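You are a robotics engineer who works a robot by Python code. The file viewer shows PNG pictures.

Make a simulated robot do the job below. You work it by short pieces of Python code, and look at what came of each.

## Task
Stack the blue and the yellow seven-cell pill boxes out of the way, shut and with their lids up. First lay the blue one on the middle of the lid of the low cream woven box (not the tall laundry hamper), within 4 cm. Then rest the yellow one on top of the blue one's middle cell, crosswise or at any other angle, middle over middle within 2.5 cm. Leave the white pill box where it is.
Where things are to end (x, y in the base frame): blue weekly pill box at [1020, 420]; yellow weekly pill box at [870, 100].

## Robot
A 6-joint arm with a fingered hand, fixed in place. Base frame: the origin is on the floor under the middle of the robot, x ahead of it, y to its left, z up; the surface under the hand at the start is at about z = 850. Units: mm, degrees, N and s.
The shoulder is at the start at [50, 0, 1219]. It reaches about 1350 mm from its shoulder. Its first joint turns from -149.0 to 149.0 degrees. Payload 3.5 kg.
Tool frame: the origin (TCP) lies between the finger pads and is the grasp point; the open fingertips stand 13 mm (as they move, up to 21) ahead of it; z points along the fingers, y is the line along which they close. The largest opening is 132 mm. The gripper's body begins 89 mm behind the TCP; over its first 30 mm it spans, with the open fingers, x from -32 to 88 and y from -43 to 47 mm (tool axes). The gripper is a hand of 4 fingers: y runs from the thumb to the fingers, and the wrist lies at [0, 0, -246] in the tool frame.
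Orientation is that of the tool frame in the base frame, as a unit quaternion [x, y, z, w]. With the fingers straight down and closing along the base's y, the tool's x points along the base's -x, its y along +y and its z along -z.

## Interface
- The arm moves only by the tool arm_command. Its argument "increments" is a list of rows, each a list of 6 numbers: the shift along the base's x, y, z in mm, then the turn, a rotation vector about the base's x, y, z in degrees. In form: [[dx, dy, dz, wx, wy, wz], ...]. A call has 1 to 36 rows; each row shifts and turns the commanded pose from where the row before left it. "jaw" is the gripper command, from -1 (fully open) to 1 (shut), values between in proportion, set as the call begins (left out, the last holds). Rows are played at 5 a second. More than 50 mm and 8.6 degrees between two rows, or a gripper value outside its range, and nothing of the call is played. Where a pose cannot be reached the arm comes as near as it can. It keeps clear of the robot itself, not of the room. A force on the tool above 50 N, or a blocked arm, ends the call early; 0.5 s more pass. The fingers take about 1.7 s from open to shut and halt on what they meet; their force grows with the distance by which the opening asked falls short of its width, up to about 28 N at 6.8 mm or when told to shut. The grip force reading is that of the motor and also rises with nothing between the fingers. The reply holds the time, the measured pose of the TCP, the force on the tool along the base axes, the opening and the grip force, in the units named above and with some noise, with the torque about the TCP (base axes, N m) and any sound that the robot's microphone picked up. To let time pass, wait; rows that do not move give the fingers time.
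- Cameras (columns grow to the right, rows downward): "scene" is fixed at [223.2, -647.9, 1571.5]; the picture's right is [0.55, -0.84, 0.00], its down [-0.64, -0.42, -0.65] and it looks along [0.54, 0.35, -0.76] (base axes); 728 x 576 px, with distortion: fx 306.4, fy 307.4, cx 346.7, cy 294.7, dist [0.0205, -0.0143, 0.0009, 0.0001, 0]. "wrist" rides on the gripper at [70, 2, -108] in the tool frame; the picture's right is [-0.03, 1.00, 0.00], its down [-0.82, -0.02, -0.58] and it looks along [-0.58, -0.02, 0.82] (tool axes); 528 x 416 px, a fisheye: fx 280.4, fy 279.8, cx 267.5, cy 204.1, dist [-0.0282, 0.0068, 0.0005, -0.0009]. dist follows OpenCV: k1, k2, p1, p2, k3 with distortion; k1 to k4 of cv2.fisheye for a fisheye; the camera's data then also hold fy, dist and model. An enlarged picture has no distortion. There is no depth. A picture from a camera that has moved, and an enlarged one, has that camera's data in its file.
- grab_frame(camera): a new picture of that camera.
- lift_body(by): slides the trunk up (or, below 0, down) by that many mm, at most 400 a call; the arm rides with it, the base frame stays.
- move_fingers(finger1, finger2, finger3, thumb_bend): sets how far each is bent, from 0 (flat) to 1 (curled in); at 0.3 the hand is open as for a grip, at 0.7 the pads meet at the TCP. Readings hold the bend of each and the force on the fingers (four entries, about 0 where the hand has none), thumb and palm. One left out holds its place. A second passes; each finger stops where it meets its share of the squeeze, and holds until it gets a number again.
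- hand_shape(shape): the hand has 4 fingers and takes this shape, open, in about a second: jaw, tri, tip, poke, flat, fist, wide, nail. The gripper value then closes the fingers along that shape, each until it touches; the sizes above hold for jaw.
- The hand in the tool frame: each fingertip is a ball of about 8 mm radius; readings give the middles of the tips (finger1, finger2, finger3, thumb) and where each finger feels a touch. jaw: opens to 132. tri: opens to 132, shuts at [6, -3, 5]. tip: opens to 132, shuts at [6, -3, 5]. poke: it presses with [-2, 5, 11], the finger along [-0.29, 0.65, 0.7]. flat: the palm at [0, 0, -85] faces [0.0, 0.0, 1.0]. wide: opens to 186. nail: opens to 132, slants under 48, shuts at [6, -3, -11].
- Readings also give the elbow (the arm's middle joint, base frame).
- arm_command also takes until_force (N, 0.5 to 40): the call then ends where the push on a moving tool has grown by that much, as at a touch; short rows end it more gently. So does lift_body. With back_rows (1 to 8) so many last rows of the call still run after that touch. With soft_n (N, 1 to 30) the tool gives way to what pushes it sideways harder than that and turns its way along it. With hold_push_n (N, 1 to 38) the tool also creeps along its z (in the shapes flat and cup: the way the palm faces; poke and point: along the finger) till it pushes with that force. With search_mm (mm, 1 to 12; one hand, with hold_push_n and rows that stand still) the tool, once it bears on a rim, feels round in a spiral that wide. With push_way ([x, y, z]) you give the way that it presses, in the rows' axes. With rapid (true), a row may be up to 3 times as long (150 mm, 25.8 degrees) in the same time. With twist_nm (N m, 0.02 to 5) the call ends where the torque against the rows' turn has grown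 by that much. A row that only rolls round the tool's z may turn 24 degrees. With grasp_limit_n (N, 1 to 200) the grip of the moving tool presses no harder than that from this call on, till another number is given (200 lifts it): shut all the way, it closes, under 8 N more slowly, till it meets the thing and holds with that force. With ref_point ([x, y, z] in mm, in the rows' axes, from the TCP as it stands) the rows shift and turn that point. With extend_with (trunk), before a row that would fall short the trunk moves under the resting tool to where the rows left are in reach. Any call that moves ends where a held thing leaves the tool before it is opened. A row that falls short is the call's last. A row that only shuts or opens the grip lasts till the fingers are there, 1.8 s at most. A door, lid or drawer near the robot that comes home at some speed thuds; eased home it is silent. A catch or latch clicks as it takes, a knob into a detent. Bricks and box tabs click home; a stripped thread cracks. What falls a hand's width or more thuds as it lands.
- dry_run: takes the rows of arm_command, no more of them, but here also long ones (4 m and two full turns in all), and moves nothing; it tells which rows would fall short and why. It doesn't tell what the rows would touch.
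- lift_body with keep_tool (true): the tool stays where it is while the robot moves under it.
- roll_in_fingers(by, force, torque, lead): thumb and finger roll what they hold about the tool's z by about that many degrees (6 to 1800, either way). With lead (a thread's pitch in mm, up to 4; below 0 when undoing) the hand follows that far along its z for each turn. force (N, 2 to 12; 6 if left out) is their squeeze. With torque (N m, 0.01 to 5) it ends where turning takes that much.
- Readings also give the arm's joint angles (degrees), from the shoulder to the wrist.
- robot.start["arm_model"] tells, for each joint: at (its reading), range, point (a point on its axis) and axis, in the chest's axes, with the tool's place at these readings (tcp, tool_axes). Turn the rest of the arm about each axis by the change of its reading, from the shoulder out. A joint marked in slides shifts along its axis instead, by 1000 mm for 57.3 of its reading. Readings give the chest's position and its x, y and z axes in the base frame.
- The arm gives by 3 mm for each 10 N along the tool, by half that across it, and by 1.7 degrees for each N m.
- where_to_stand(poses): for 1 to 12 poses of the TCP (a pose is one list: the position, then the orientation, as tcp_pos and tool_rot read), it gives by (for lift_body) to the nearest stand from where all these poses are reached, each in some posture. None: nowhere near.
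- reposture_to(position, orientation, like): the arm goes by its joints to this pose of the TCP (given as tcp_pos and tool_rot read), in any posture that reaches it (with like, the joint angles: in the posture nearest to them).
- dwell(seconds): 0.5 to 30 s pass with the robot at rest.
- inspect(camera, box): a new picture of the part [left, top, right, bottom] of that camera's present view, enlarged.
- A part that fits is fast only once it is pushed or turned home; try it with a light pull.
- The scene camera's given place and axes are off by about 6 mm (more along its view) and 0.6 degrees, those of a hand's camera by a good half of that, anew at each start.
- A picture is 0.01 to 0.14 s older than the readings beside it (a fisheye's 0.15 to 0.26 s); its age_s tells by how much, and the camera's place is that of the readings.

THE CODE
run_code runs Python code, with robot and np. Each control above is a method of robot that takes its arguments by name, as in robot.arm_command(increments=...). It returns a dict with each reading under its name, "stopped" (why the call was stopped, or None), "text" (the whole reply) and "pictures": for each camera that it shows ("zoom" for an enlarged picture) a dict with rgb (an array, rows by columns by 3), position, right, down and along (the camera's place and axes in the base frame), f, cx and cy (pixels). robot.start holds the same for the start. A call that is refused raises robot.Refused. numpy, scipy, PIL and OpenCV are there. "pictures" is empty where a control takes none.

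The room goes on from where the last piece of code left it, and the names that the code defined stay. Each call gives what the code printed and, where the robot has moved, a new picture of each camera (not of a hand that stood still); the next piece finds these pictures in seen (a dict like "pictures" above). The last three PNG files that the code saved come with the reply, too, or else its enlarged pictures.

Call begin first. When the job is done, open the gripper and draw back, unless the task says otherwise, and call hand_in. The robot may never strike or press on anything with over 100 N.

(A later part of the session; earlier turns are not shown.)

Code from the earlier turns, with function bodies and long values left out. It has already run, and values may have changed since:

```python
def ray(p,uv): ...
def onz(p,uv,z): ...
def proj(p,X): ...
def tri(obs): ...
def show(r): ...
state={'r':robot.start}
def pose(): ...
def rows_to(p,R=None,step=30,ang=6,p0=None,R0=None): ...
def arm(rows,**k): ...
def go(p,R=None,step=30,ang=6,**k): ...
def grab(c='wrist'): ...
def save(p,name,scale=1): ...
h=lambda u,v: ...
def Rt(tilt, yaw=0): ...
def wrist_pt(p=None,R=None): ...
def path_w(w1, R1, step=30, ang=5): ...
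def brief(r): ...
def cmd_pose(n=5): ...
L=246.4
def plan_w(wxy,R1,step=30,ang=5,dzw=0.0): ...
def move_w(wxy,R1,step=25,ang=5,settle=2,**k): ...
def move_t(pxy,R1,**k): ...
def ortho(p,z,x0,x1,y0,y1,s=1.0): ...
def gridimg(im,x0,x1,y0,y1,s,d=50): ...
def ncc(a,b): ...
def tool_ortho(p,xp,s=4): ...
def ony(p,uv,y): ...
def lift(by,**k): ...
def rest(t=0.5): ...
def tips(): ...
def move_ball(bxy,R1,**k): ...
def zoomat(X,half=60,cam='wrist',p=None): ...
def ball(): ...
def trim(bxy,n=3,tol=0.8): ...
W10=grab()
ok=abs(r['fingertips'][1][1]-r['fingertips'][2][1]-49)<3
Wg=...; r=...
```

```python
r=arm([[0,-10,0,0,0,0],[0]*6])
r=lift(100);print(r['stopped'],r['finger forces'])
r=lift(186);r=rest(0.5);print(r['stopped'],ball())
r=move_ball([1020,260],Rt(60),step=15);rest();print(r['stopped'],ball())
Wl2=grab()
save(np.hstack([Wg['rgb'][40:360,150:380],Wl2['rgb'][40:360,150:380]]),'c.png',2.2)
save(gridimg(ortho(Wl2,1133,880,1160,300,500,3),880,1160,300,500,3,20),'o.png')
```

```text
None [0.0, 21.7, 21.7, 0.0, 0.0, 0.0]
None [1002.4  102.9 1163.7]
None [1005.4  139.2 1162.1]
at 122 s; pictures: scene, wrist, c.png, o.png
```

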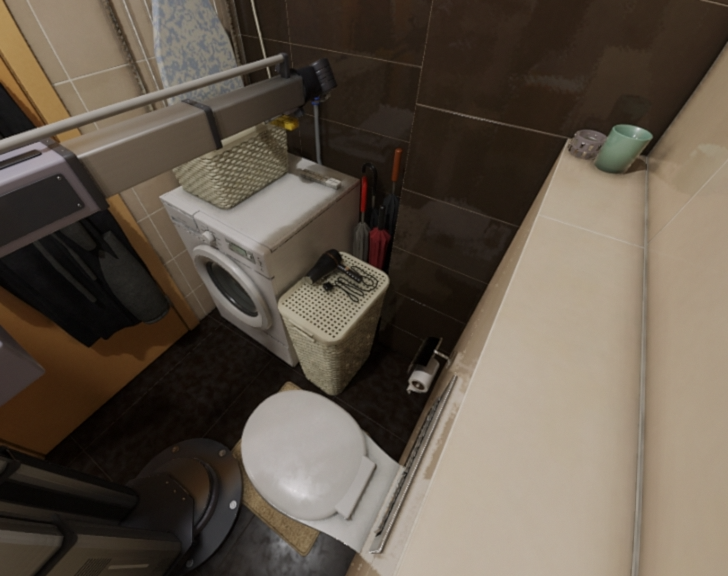

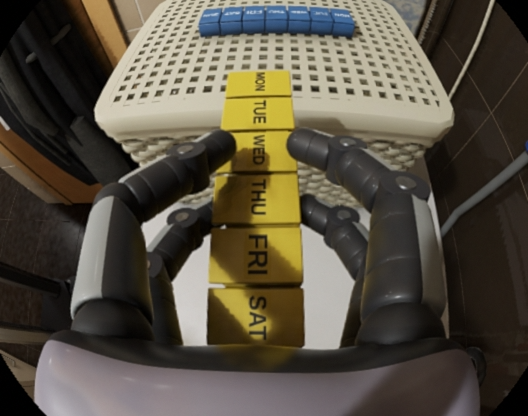

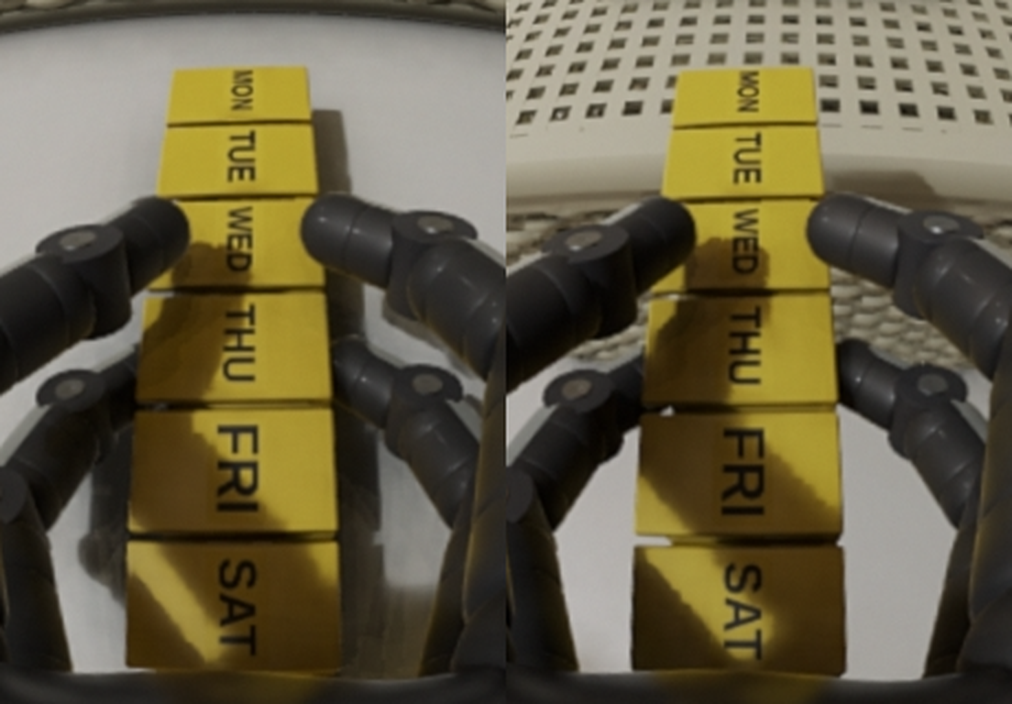

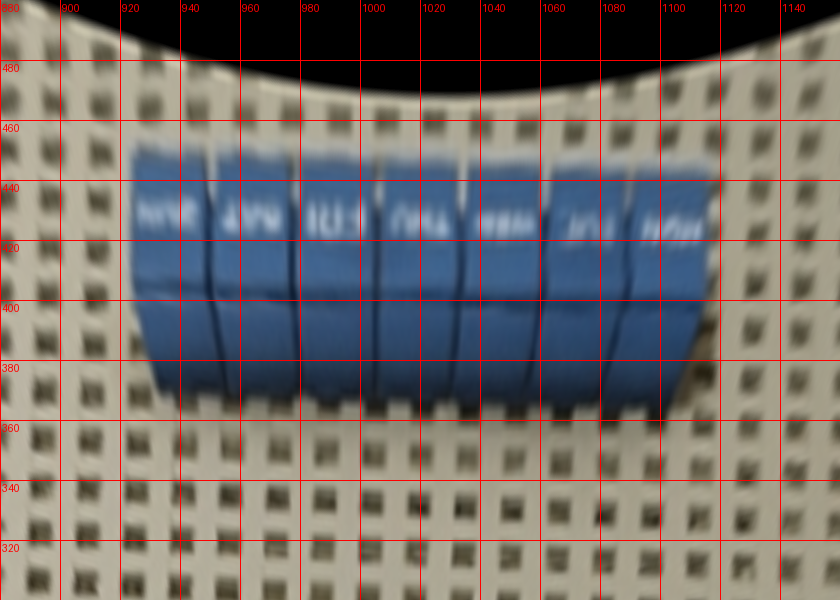

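```python
print(r['text']);p,R=cmd_pose();print(p,wrist_pt(p,R),wrist_pt(),state['r']['chest position'])
```

```text
clock: 121.3
tcp_pos: [1005.4, 143.0, 1180.9]
tool_rot: [0.612, 0.612, 0.352, -0.355]
force: [0.3, 0.1, -0.7]
wrist_torque: [0.01, 0.0, 0.01]
gripper_width: 23.3
gripper_force: 0.1
shape: jaw
bend: [0.63, 0.61, 0.61, 0.63]
finger forces: [0.0, 21.6, 21.7, 0.0, 0.1, 0.1]
fingertips: [[17.8, 19.0, 4.6], [-18.2, 22.4, 6.0], [-17.9, -22.7, 6.0], [17.8, -18.4, 4.5]]
touch: [-, [-18.5, 18.2, 6.0], [-17.9, -18.4, 6.0], -]
joint angles: [4.2, 0.0, 13.1, 14.4, 60.0, -93.9, -2.0]
elbow: [905.2, -65.7, 1302.8]
out of reach, approached as far as the arm can: row 3 (row 3: the arm can't take that pose from this posture; short by 8.0 mm and 0.0 degrees)
joints allow a turn about the tool's z of: [170.0, -170.0]
trunk travel left (down, up): [-969.0, 1.0]
chest position: [-0.9, 0.9, 1304.5]
chest axes: [[1.0, 0.0, 0.0], [0.0, 1.0, 0.0001], [0.0, -0.0001, 1.0]]
[1007.   141.6 1182.3] [1007.9  -70.2 1308.2] [1006.2  -70.6 1303.6] [-0.8, 1.1, 1304.5]
at 122 s; pictures: scene, wrist
```

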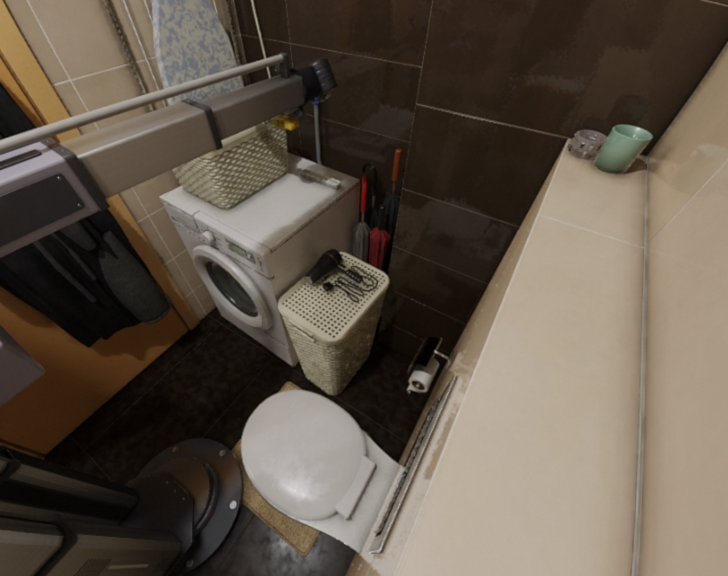

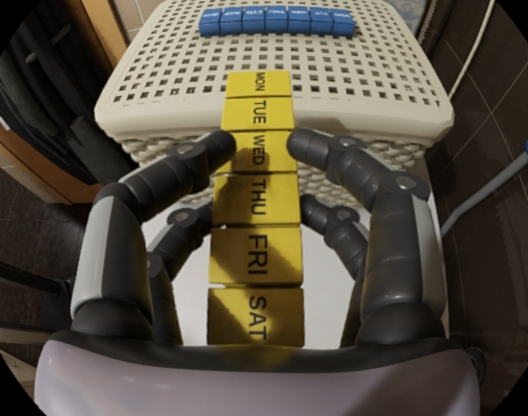

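```python
def shift_to(bxy,step=14):
    P,R=pose();e=np.array(bxy)-(P+R.apply([-18,0,5.8]))[:2]
    n=int(max(1,np.ceil(np.linalg.norm(e)/step)))
    rows=[[float(e[0]/n),float(e[1]/n),0,0,0,0]]*n
    t=robot.dry_run(increments=rows)['text']
    if 'every row is in reach' not in t: print('NOT MOVED',t);return
    r=arm(rows+[[0]*6]*3)
    print(r['stopped'],[l for l in r['text'].split('\n') if 'reach' in l],ball(),r['tool_rot']);return r
r=shift_to([1021,280])
rest();Wl3=grab()
save(np.hstack([Wg['rgb'][40:360,150:380],Wl3['rgb'][40:360,150:380]]),'c.png',2.2)
save(gridimg(ortho(Wl3,1133,880,1160,300,500,3),880,1160,300,500,3,20),'o.png')
```

```text
None [] [1022.9  278.6 1163. ] [0.611, 0.613, 0.352, -0.356]
at 125 s; pictures: scene, wrist, c.png, o.png
```

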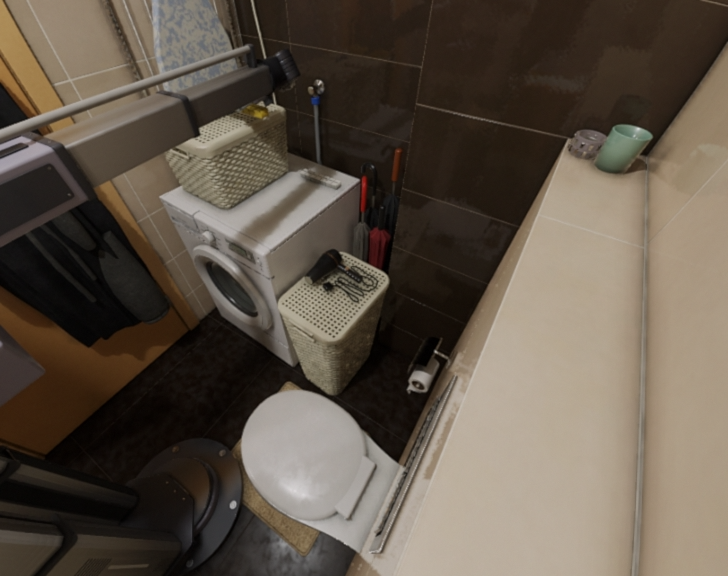

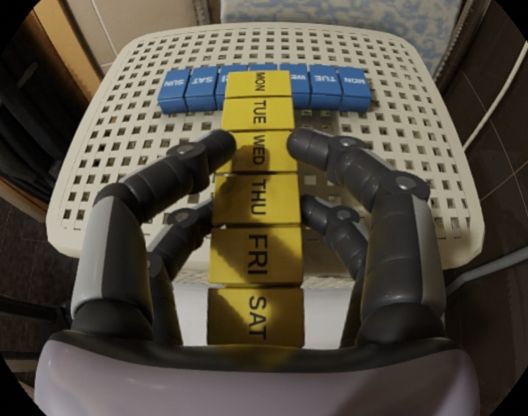

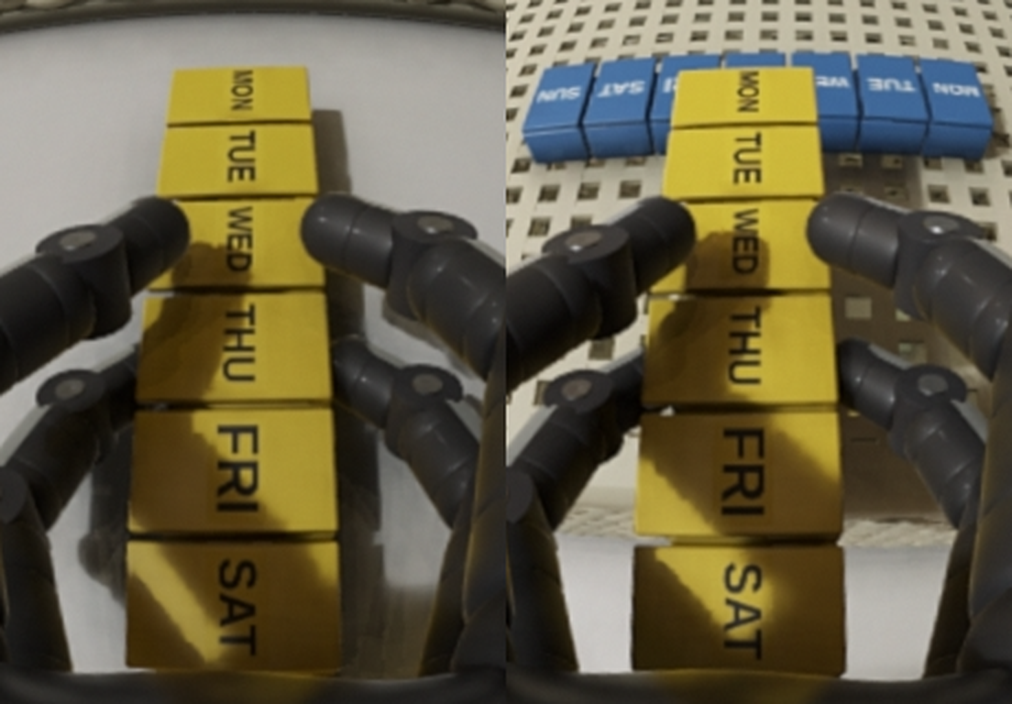

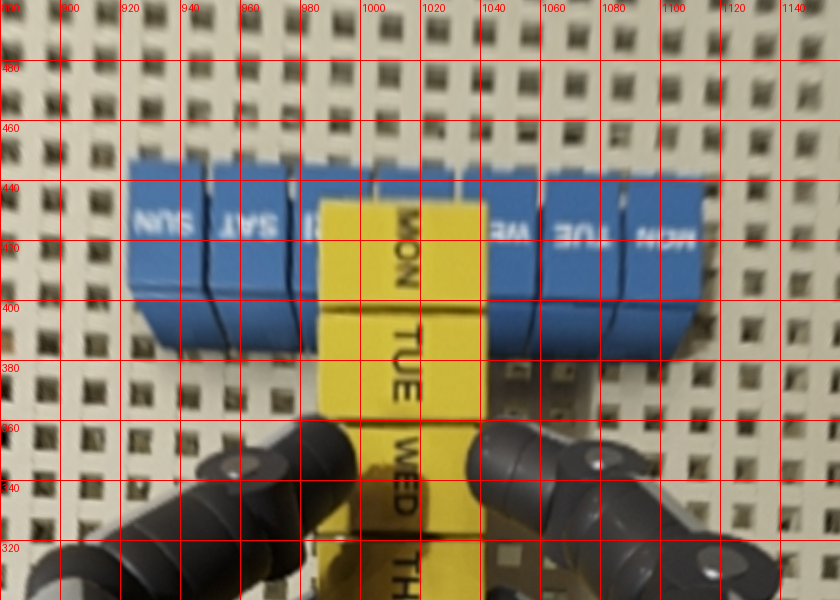

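```python
r=shift_to([1021,419.5],step=12)
r=lift(-10,until_force=2);rest();print(r['stopped'],ball())
Wl4=grab()
a=gridimg(ortho(Wl4,1133,900,1140,340,540,3),900,1140,340,540,3,20)
b=gridimg(ortho(Wl4,ball()[2]+14,900,1140,340,540,3),900,1140,340,540,3,20)
save(np.hstack([a,b]),'o.png')
```

```text
None [] [1019.6  420.3 1162.1] [0.611, 0.613, 0.352, -0.356]
None [1019.   419.4 1152.1]
at 130 s; pictures: scene, wrist, o.png
```

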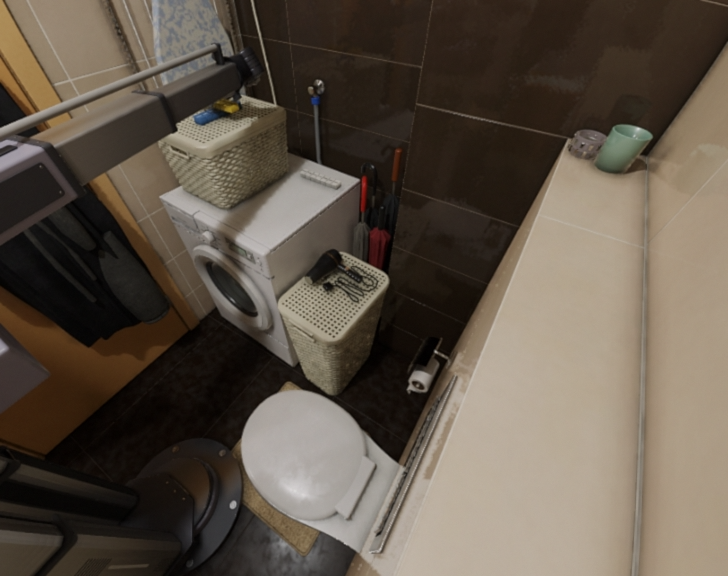

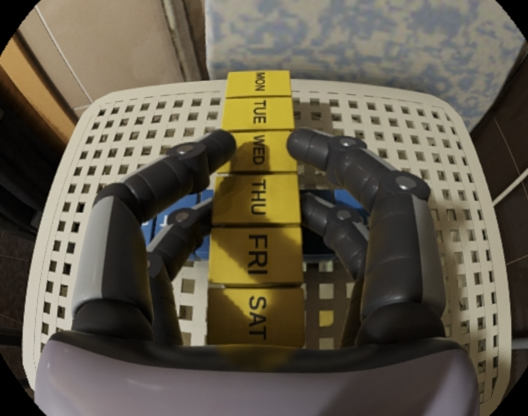

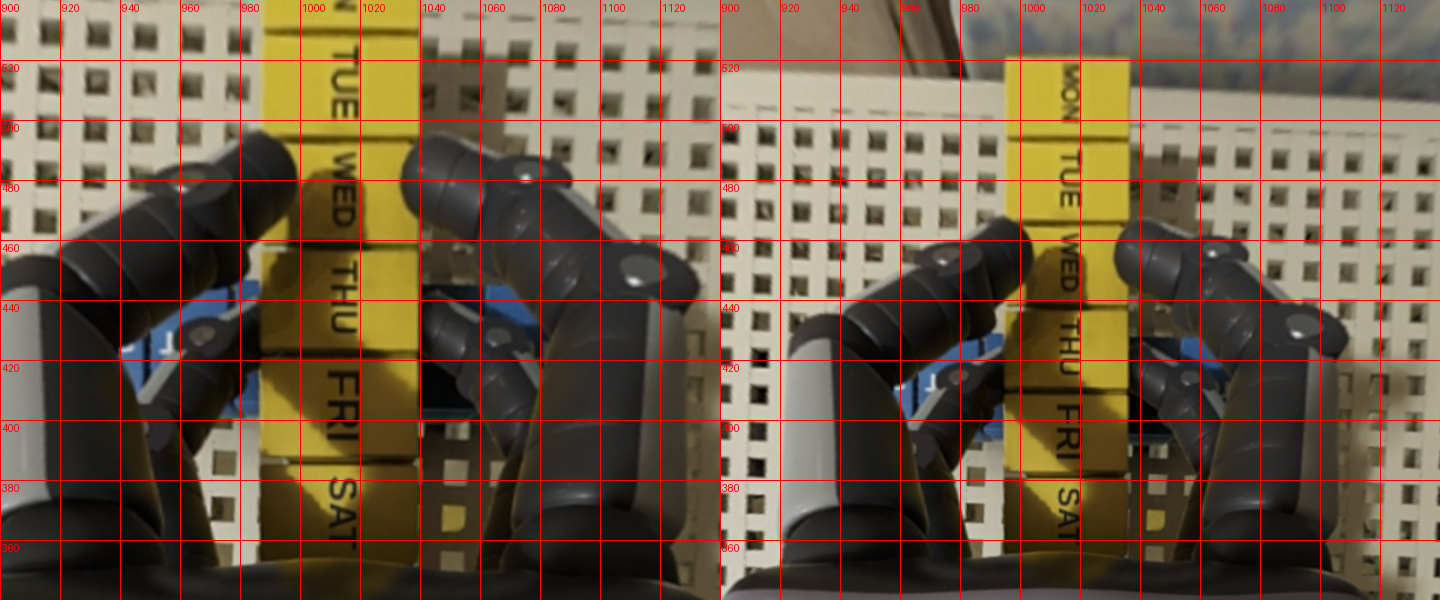

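```python
r=arm([[0.5,-1.5,0,0,0,0]]+[[0]*6]*2)
r=lift(-14,until_force=2);print(r['stopped'],ball())
r=rest(1);brief(r);print(ball())
Wl5=grab()
save(np.hstack([Wg['rgb'][40:360,150:380],Wl5['rgb'][40:360,150:380]]),'c.png',2.2)
r_=robot.inspect(camera='scene',box=[170,65,280,150]);save(r_['pictures']['zoom'],'z.png')
```

```text
the force on the tool changed by as much as was asked; the commanded pose is now the measured one [1019.1  417.3 1141.6]
clock: 133.2
tcp_pos: [1019.4, 421.2, 1160.1]
tool_rot: [0.612, 0.612, 0.353, -0.355]
force: [0.8, -0.3, 0.2]
mean force: [-0.3, -0.06, 1.23]
wrist_torque: [-0.03, -0.05, 0.01]
gripper_width: 23.4
gripper_force: 0.1
bend: [0.63, 0.61, 0.61, 0.63]
finger forces: [0.1, 22.7, 22.8, 0.0, 0.0, 0.0]
fingertips: [[17.8, 19.0, 4.6], [-18.2, 22.4, 6.0], [-17.9, -22.7, 6.0], [17.8, -18.4, 4.5]]
touch: [-, [-17.9, 17.8, 5.7], [-17.5, -18.8, 6.6], -]
joint angles: [-12.1, 0.0, 14.1, 15.3, 59.6, -79.7, 6.2]
trunk travel left (down, up): [-948.0, 22.0]
[1019.2  417.4 1141.5]
at 133 s; pictures: scene, wrist, c.png, z.png
```

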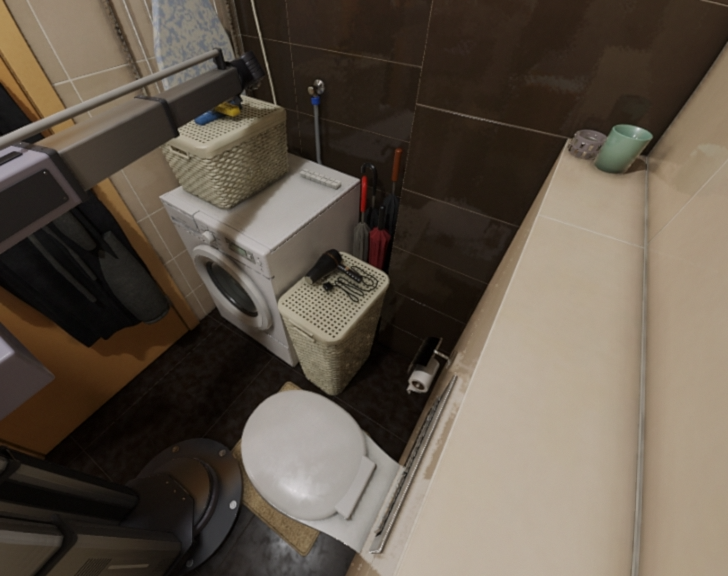

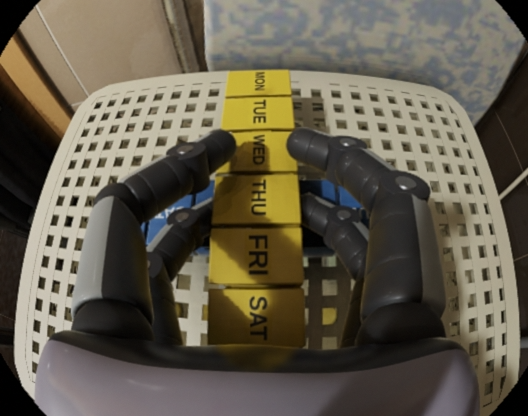

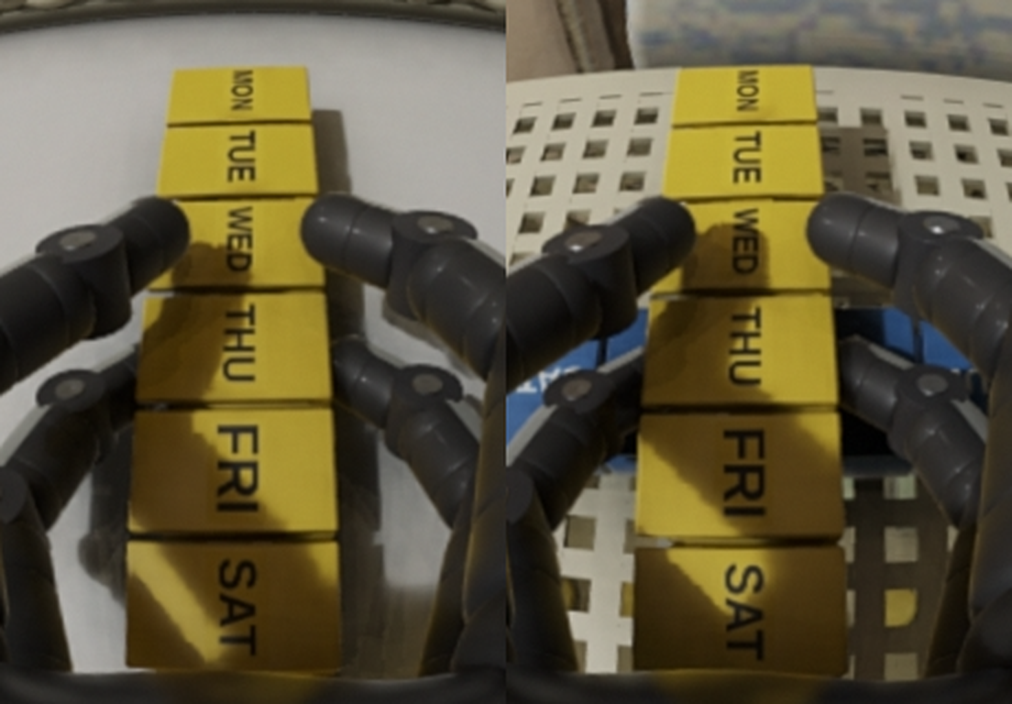

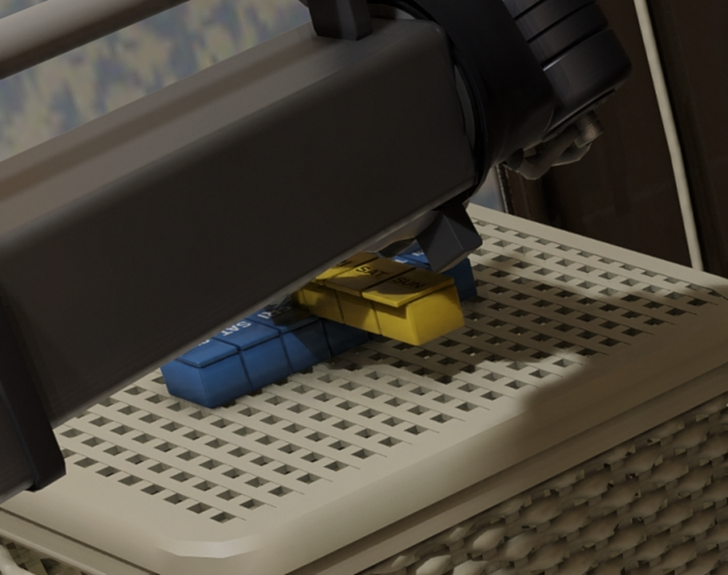

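```python
r=arm([[0]*6]*4,jaw=0.5);print(r['finger forces'],r['gripper_width'],r['mean force'])
r=arm([[0]*6]*4,jaw=0.38);print(r['finger forces'],r['gripper_width'],r['mean force'])
r=arm([[0]*6]*6,jaw=0.24);print(r['finger forces'],r['gripper_width'],r['mean force'])
r=rest(0.6);print(r['finger forces'],r['gripper_width'],r['mean force'],r.get('touch'))
if max(r['finger forces'])<0.6:
    lift(1.5)
    r=arm([[0]*6]*6,jaw=-0.2)
brief(r);print(tips())
```

```text
[0.0, 18.2, 18.1, 0.1, 0.0, 0.1] 32.8 [0.0, 0.02, -0.14]
[0.0, 6.5, 6.6, 0.1, 0.0, 0.0] 39.0 [0.21, -0.05, -0.33]
[0.0, 0.0, 0.0, 0.1, 0.1, 0.0] 50.5 [-0.07, 0.2, -0.3]
[0.0, 0.0, 0.0, 0.0, 0.1, 0.0] 50.5 [-0.17, 0.24, -0.11] None
clock: 141.3
tcp_pos: [1019.1, 423.1, 1162.7]
tool_rot: [0.612, 0.612, 0.353, -0.355]
force: [0.4, 0.7, 0.5]
mean force: [0.06, 0.28, 0.07]
wrist_torque: [0.0, 0.02, -0.02]
gripper_width: 78.0
gripper_force: 0.0
bend: [0.46, 0.46, 0.46, 0.47]
finger forces: [0.0, 0.0, 0.0, 0.0, 0.0, 0.0]
fingertips: [[18.0, 46.8, 5.3], [-18.1, 46.7, 5.4], [-18.0, -47.3, 5.4], [17.8, -46.7, 4.6]]
joint angles: [-12.1, 0.0, 14.1, 15.3, 59.6, -79.7, 6.2]
trunk travel left (down, up): [-950.0, 20.0]
[[1065.9  436.7 1175.5]
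 [1065.8  418.8 1144.2]
 [ 971.8  418.7 1144.5]
 [ 972.4  435.9 1176. ]]
at 141 s; pictures: scene, wrist
```

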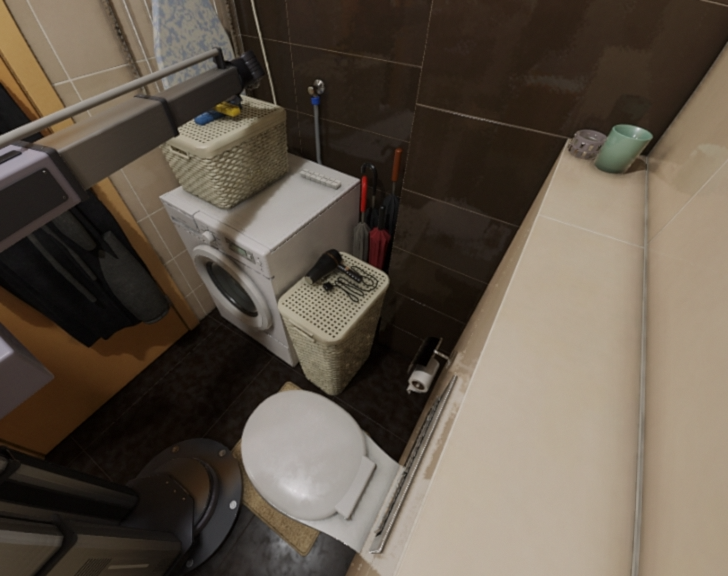

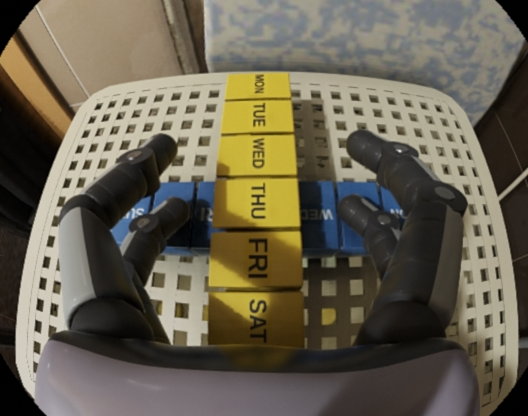

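```python
r=lift(18);print(r['stopped'],ball())
P,R=pose();ref=list(map(float,R.apply([0,0,-L])))
rows=[[0,0,0,3,0,0]]*5
r=arm(rows+[[0]*6]*3,ref_point=ref);brief(r);print(ball())
r=arm([[0]*6]*6,jaw=-1);rest()
WF=grab()
a=gridimg(ortho(WF,1133,890,1150,290,550,2.5),890,1150,290,550,2.5,20)
b=gridimg(ortho(WF,1157.5,890,1150,290,550,2.5),890,1150,290,550,2.5,20)
save(np.hstack([a,b]),'o.png')
```

```text
None [1019.2  417.5 1162.5]
clock: 143.8
tcp_pos: [1017.8, 446.1, 1237.0]
tool_rot: [0.561, 0.562, 0.429, -0.431]
force: [0.2, -0.4, -0.1]
mean force: [-0.26, 0.28, 0.03]
wrist_torque: [-0.03, 0.0, -0.01]
gripper_width: 78.0
gripper_force: 0.1
bend: [0.46, 0.46, 0.46, 0.47]
finger forces: [0.1, 0.0, 0.0, 0.1, 0.0, 0.1]
fingertips: [[18.0, 46.8, 5.3], [-18.1, 46.7, 5.4], [-18.0, -47.3, 5.4], [17.8, -46.7, 4.6]]
joint angles: [-12.2, 0.0, 14.0, 15.2, 74.5, -78.5, 3.3]
trunk travel left (down, up): [-968.0, 2.0]
[1017.5  446.6 1218.2]
at 147 s; pictures: scene, wrist, o.png
```

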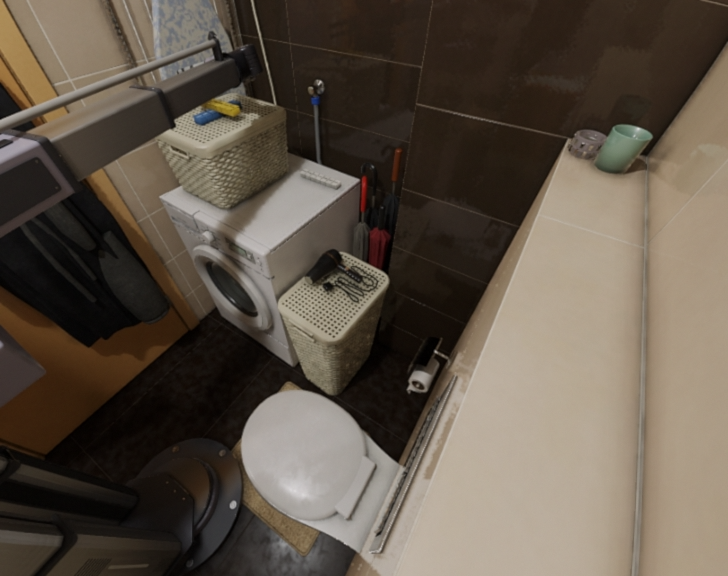

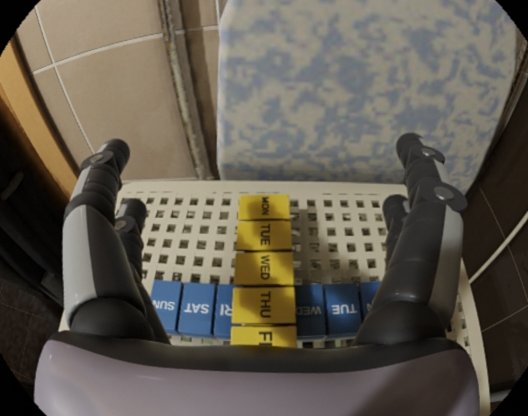

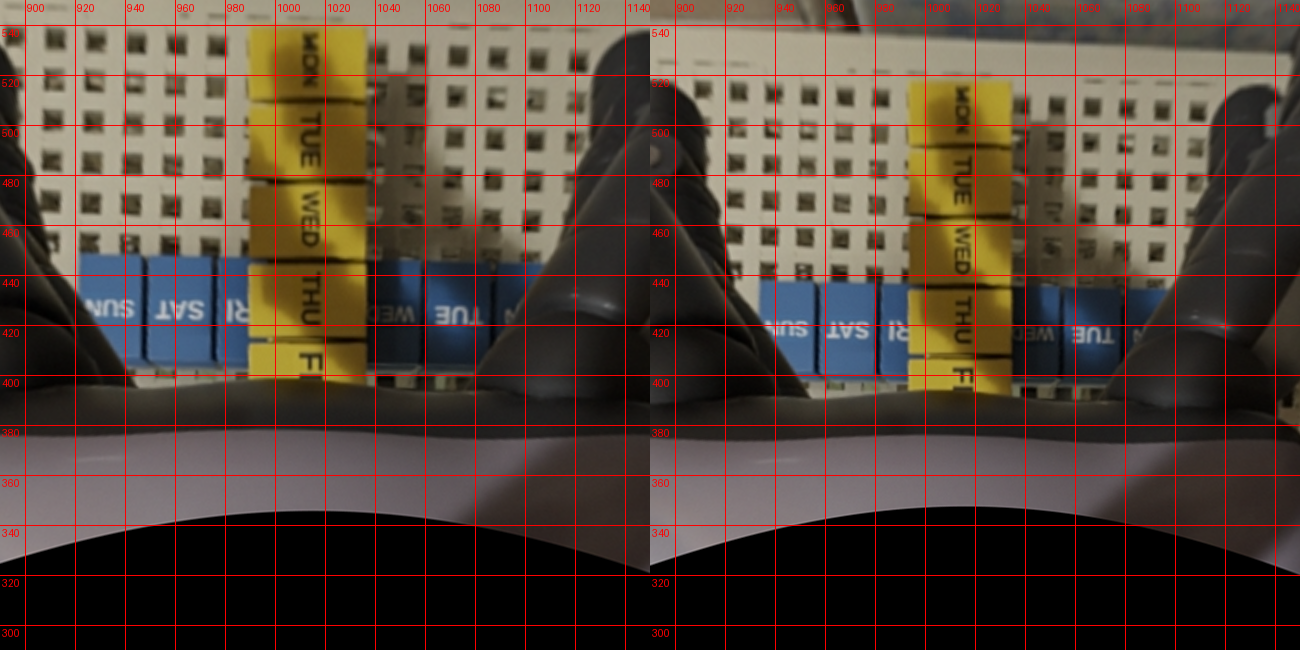

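```python
r=arm([[0,-20,0,0,0,0]]*8+[[0]*6]*3);rest();print(r['stopped'],r['tcp_pos'])
WG=grab()
save(gridimg(ortho(WG,1108.5,780,1260,230,630,2),780,1260,230,630,2),'o.png')
r_=robot.inspect(camera='wrist',box=[160,90,380,310]);save(r_['pictures']['zoom'],'z1.png',1.5)
r=arm([[-14,-22,0,0,0,0]]*15+[[0]*6]*3);r=rest(3);brief(r)
r_=robot.inspect(camera='scene',box=[160,70,280,160]);ZF=r_['pictures']['zoom'];save(ZF,'z2.png')
SF=grab('scene')
```

```text
None [1017.9, 288.3, 1239.1]
clock: 156.2
tcp_pos: [807.2, -43.1, 1240.4]
tool_rot: [0.561, 0.559, 0.431, -0.432]
force: [1.0, 0.4, -0.9]
mean force: [-0.11, 0.07, -0.06]
wrist_torque: [-0.03, -0.01, 0.03]
gripper_width: 132.0
gripper_force: 0.1
bend: [0.3, 0.3, 0.3, 0.3]
finger forces: [0.0, 0.1, 0.1, 0.0, 0.0, 0.0]
fingertips: [[18.4, 73.7, 6.4], [-18.1, 74.4, 5.4], [-17.8, -72.7, 5.1], [18.2, -74.0, 5.7]]
joint angles: [20.4, 0.0, 8.9, 9.9, 74.1, -109.7, -5.4]
trunk travel left (down, up): [-968.0, 2.0]
at 156 s; pictures: scene, wrist, o.png, z1.png, z2.png
```

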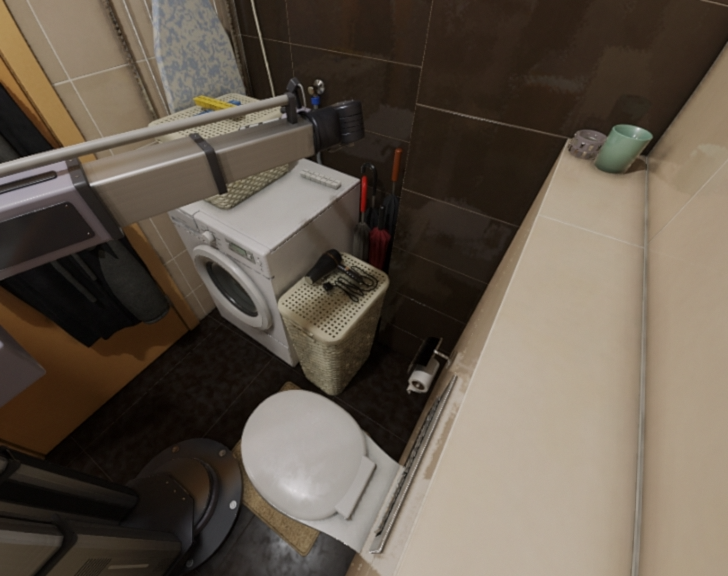

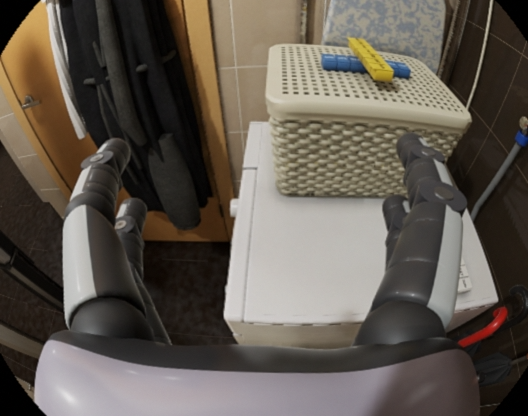

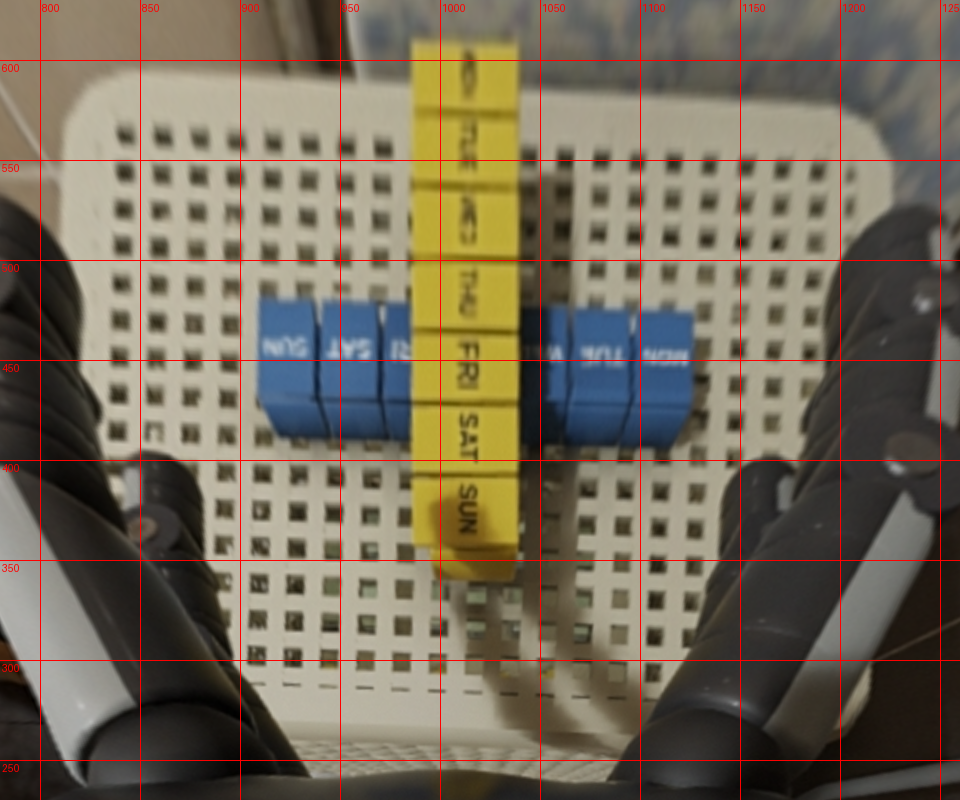

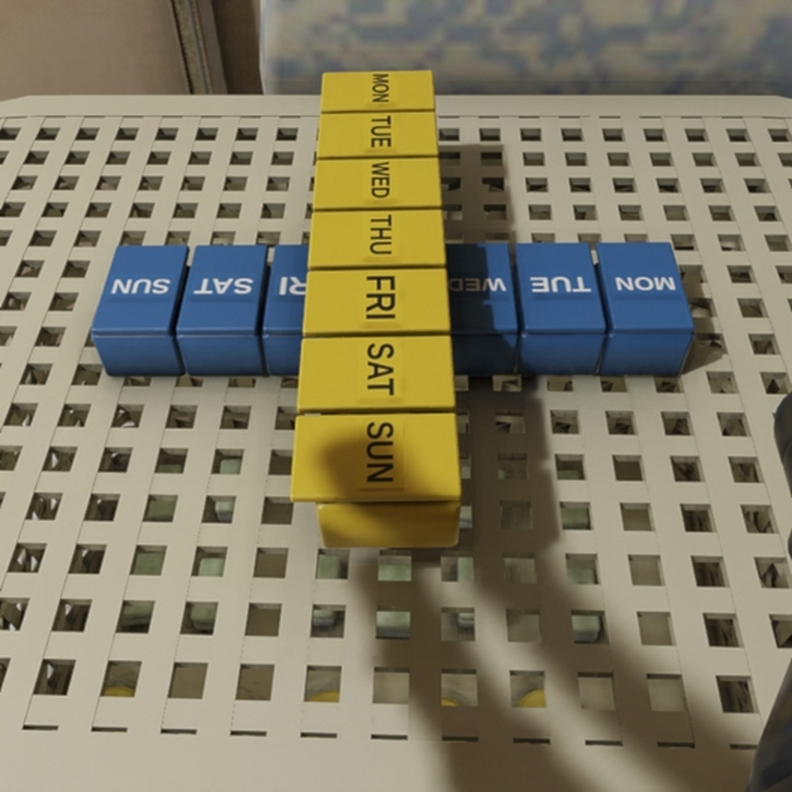

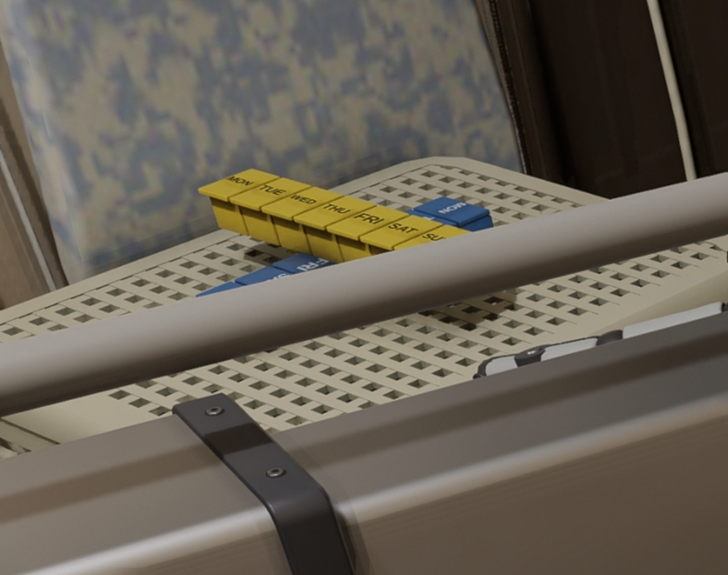

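Request:
hand_in()

```text
Handed in.
```

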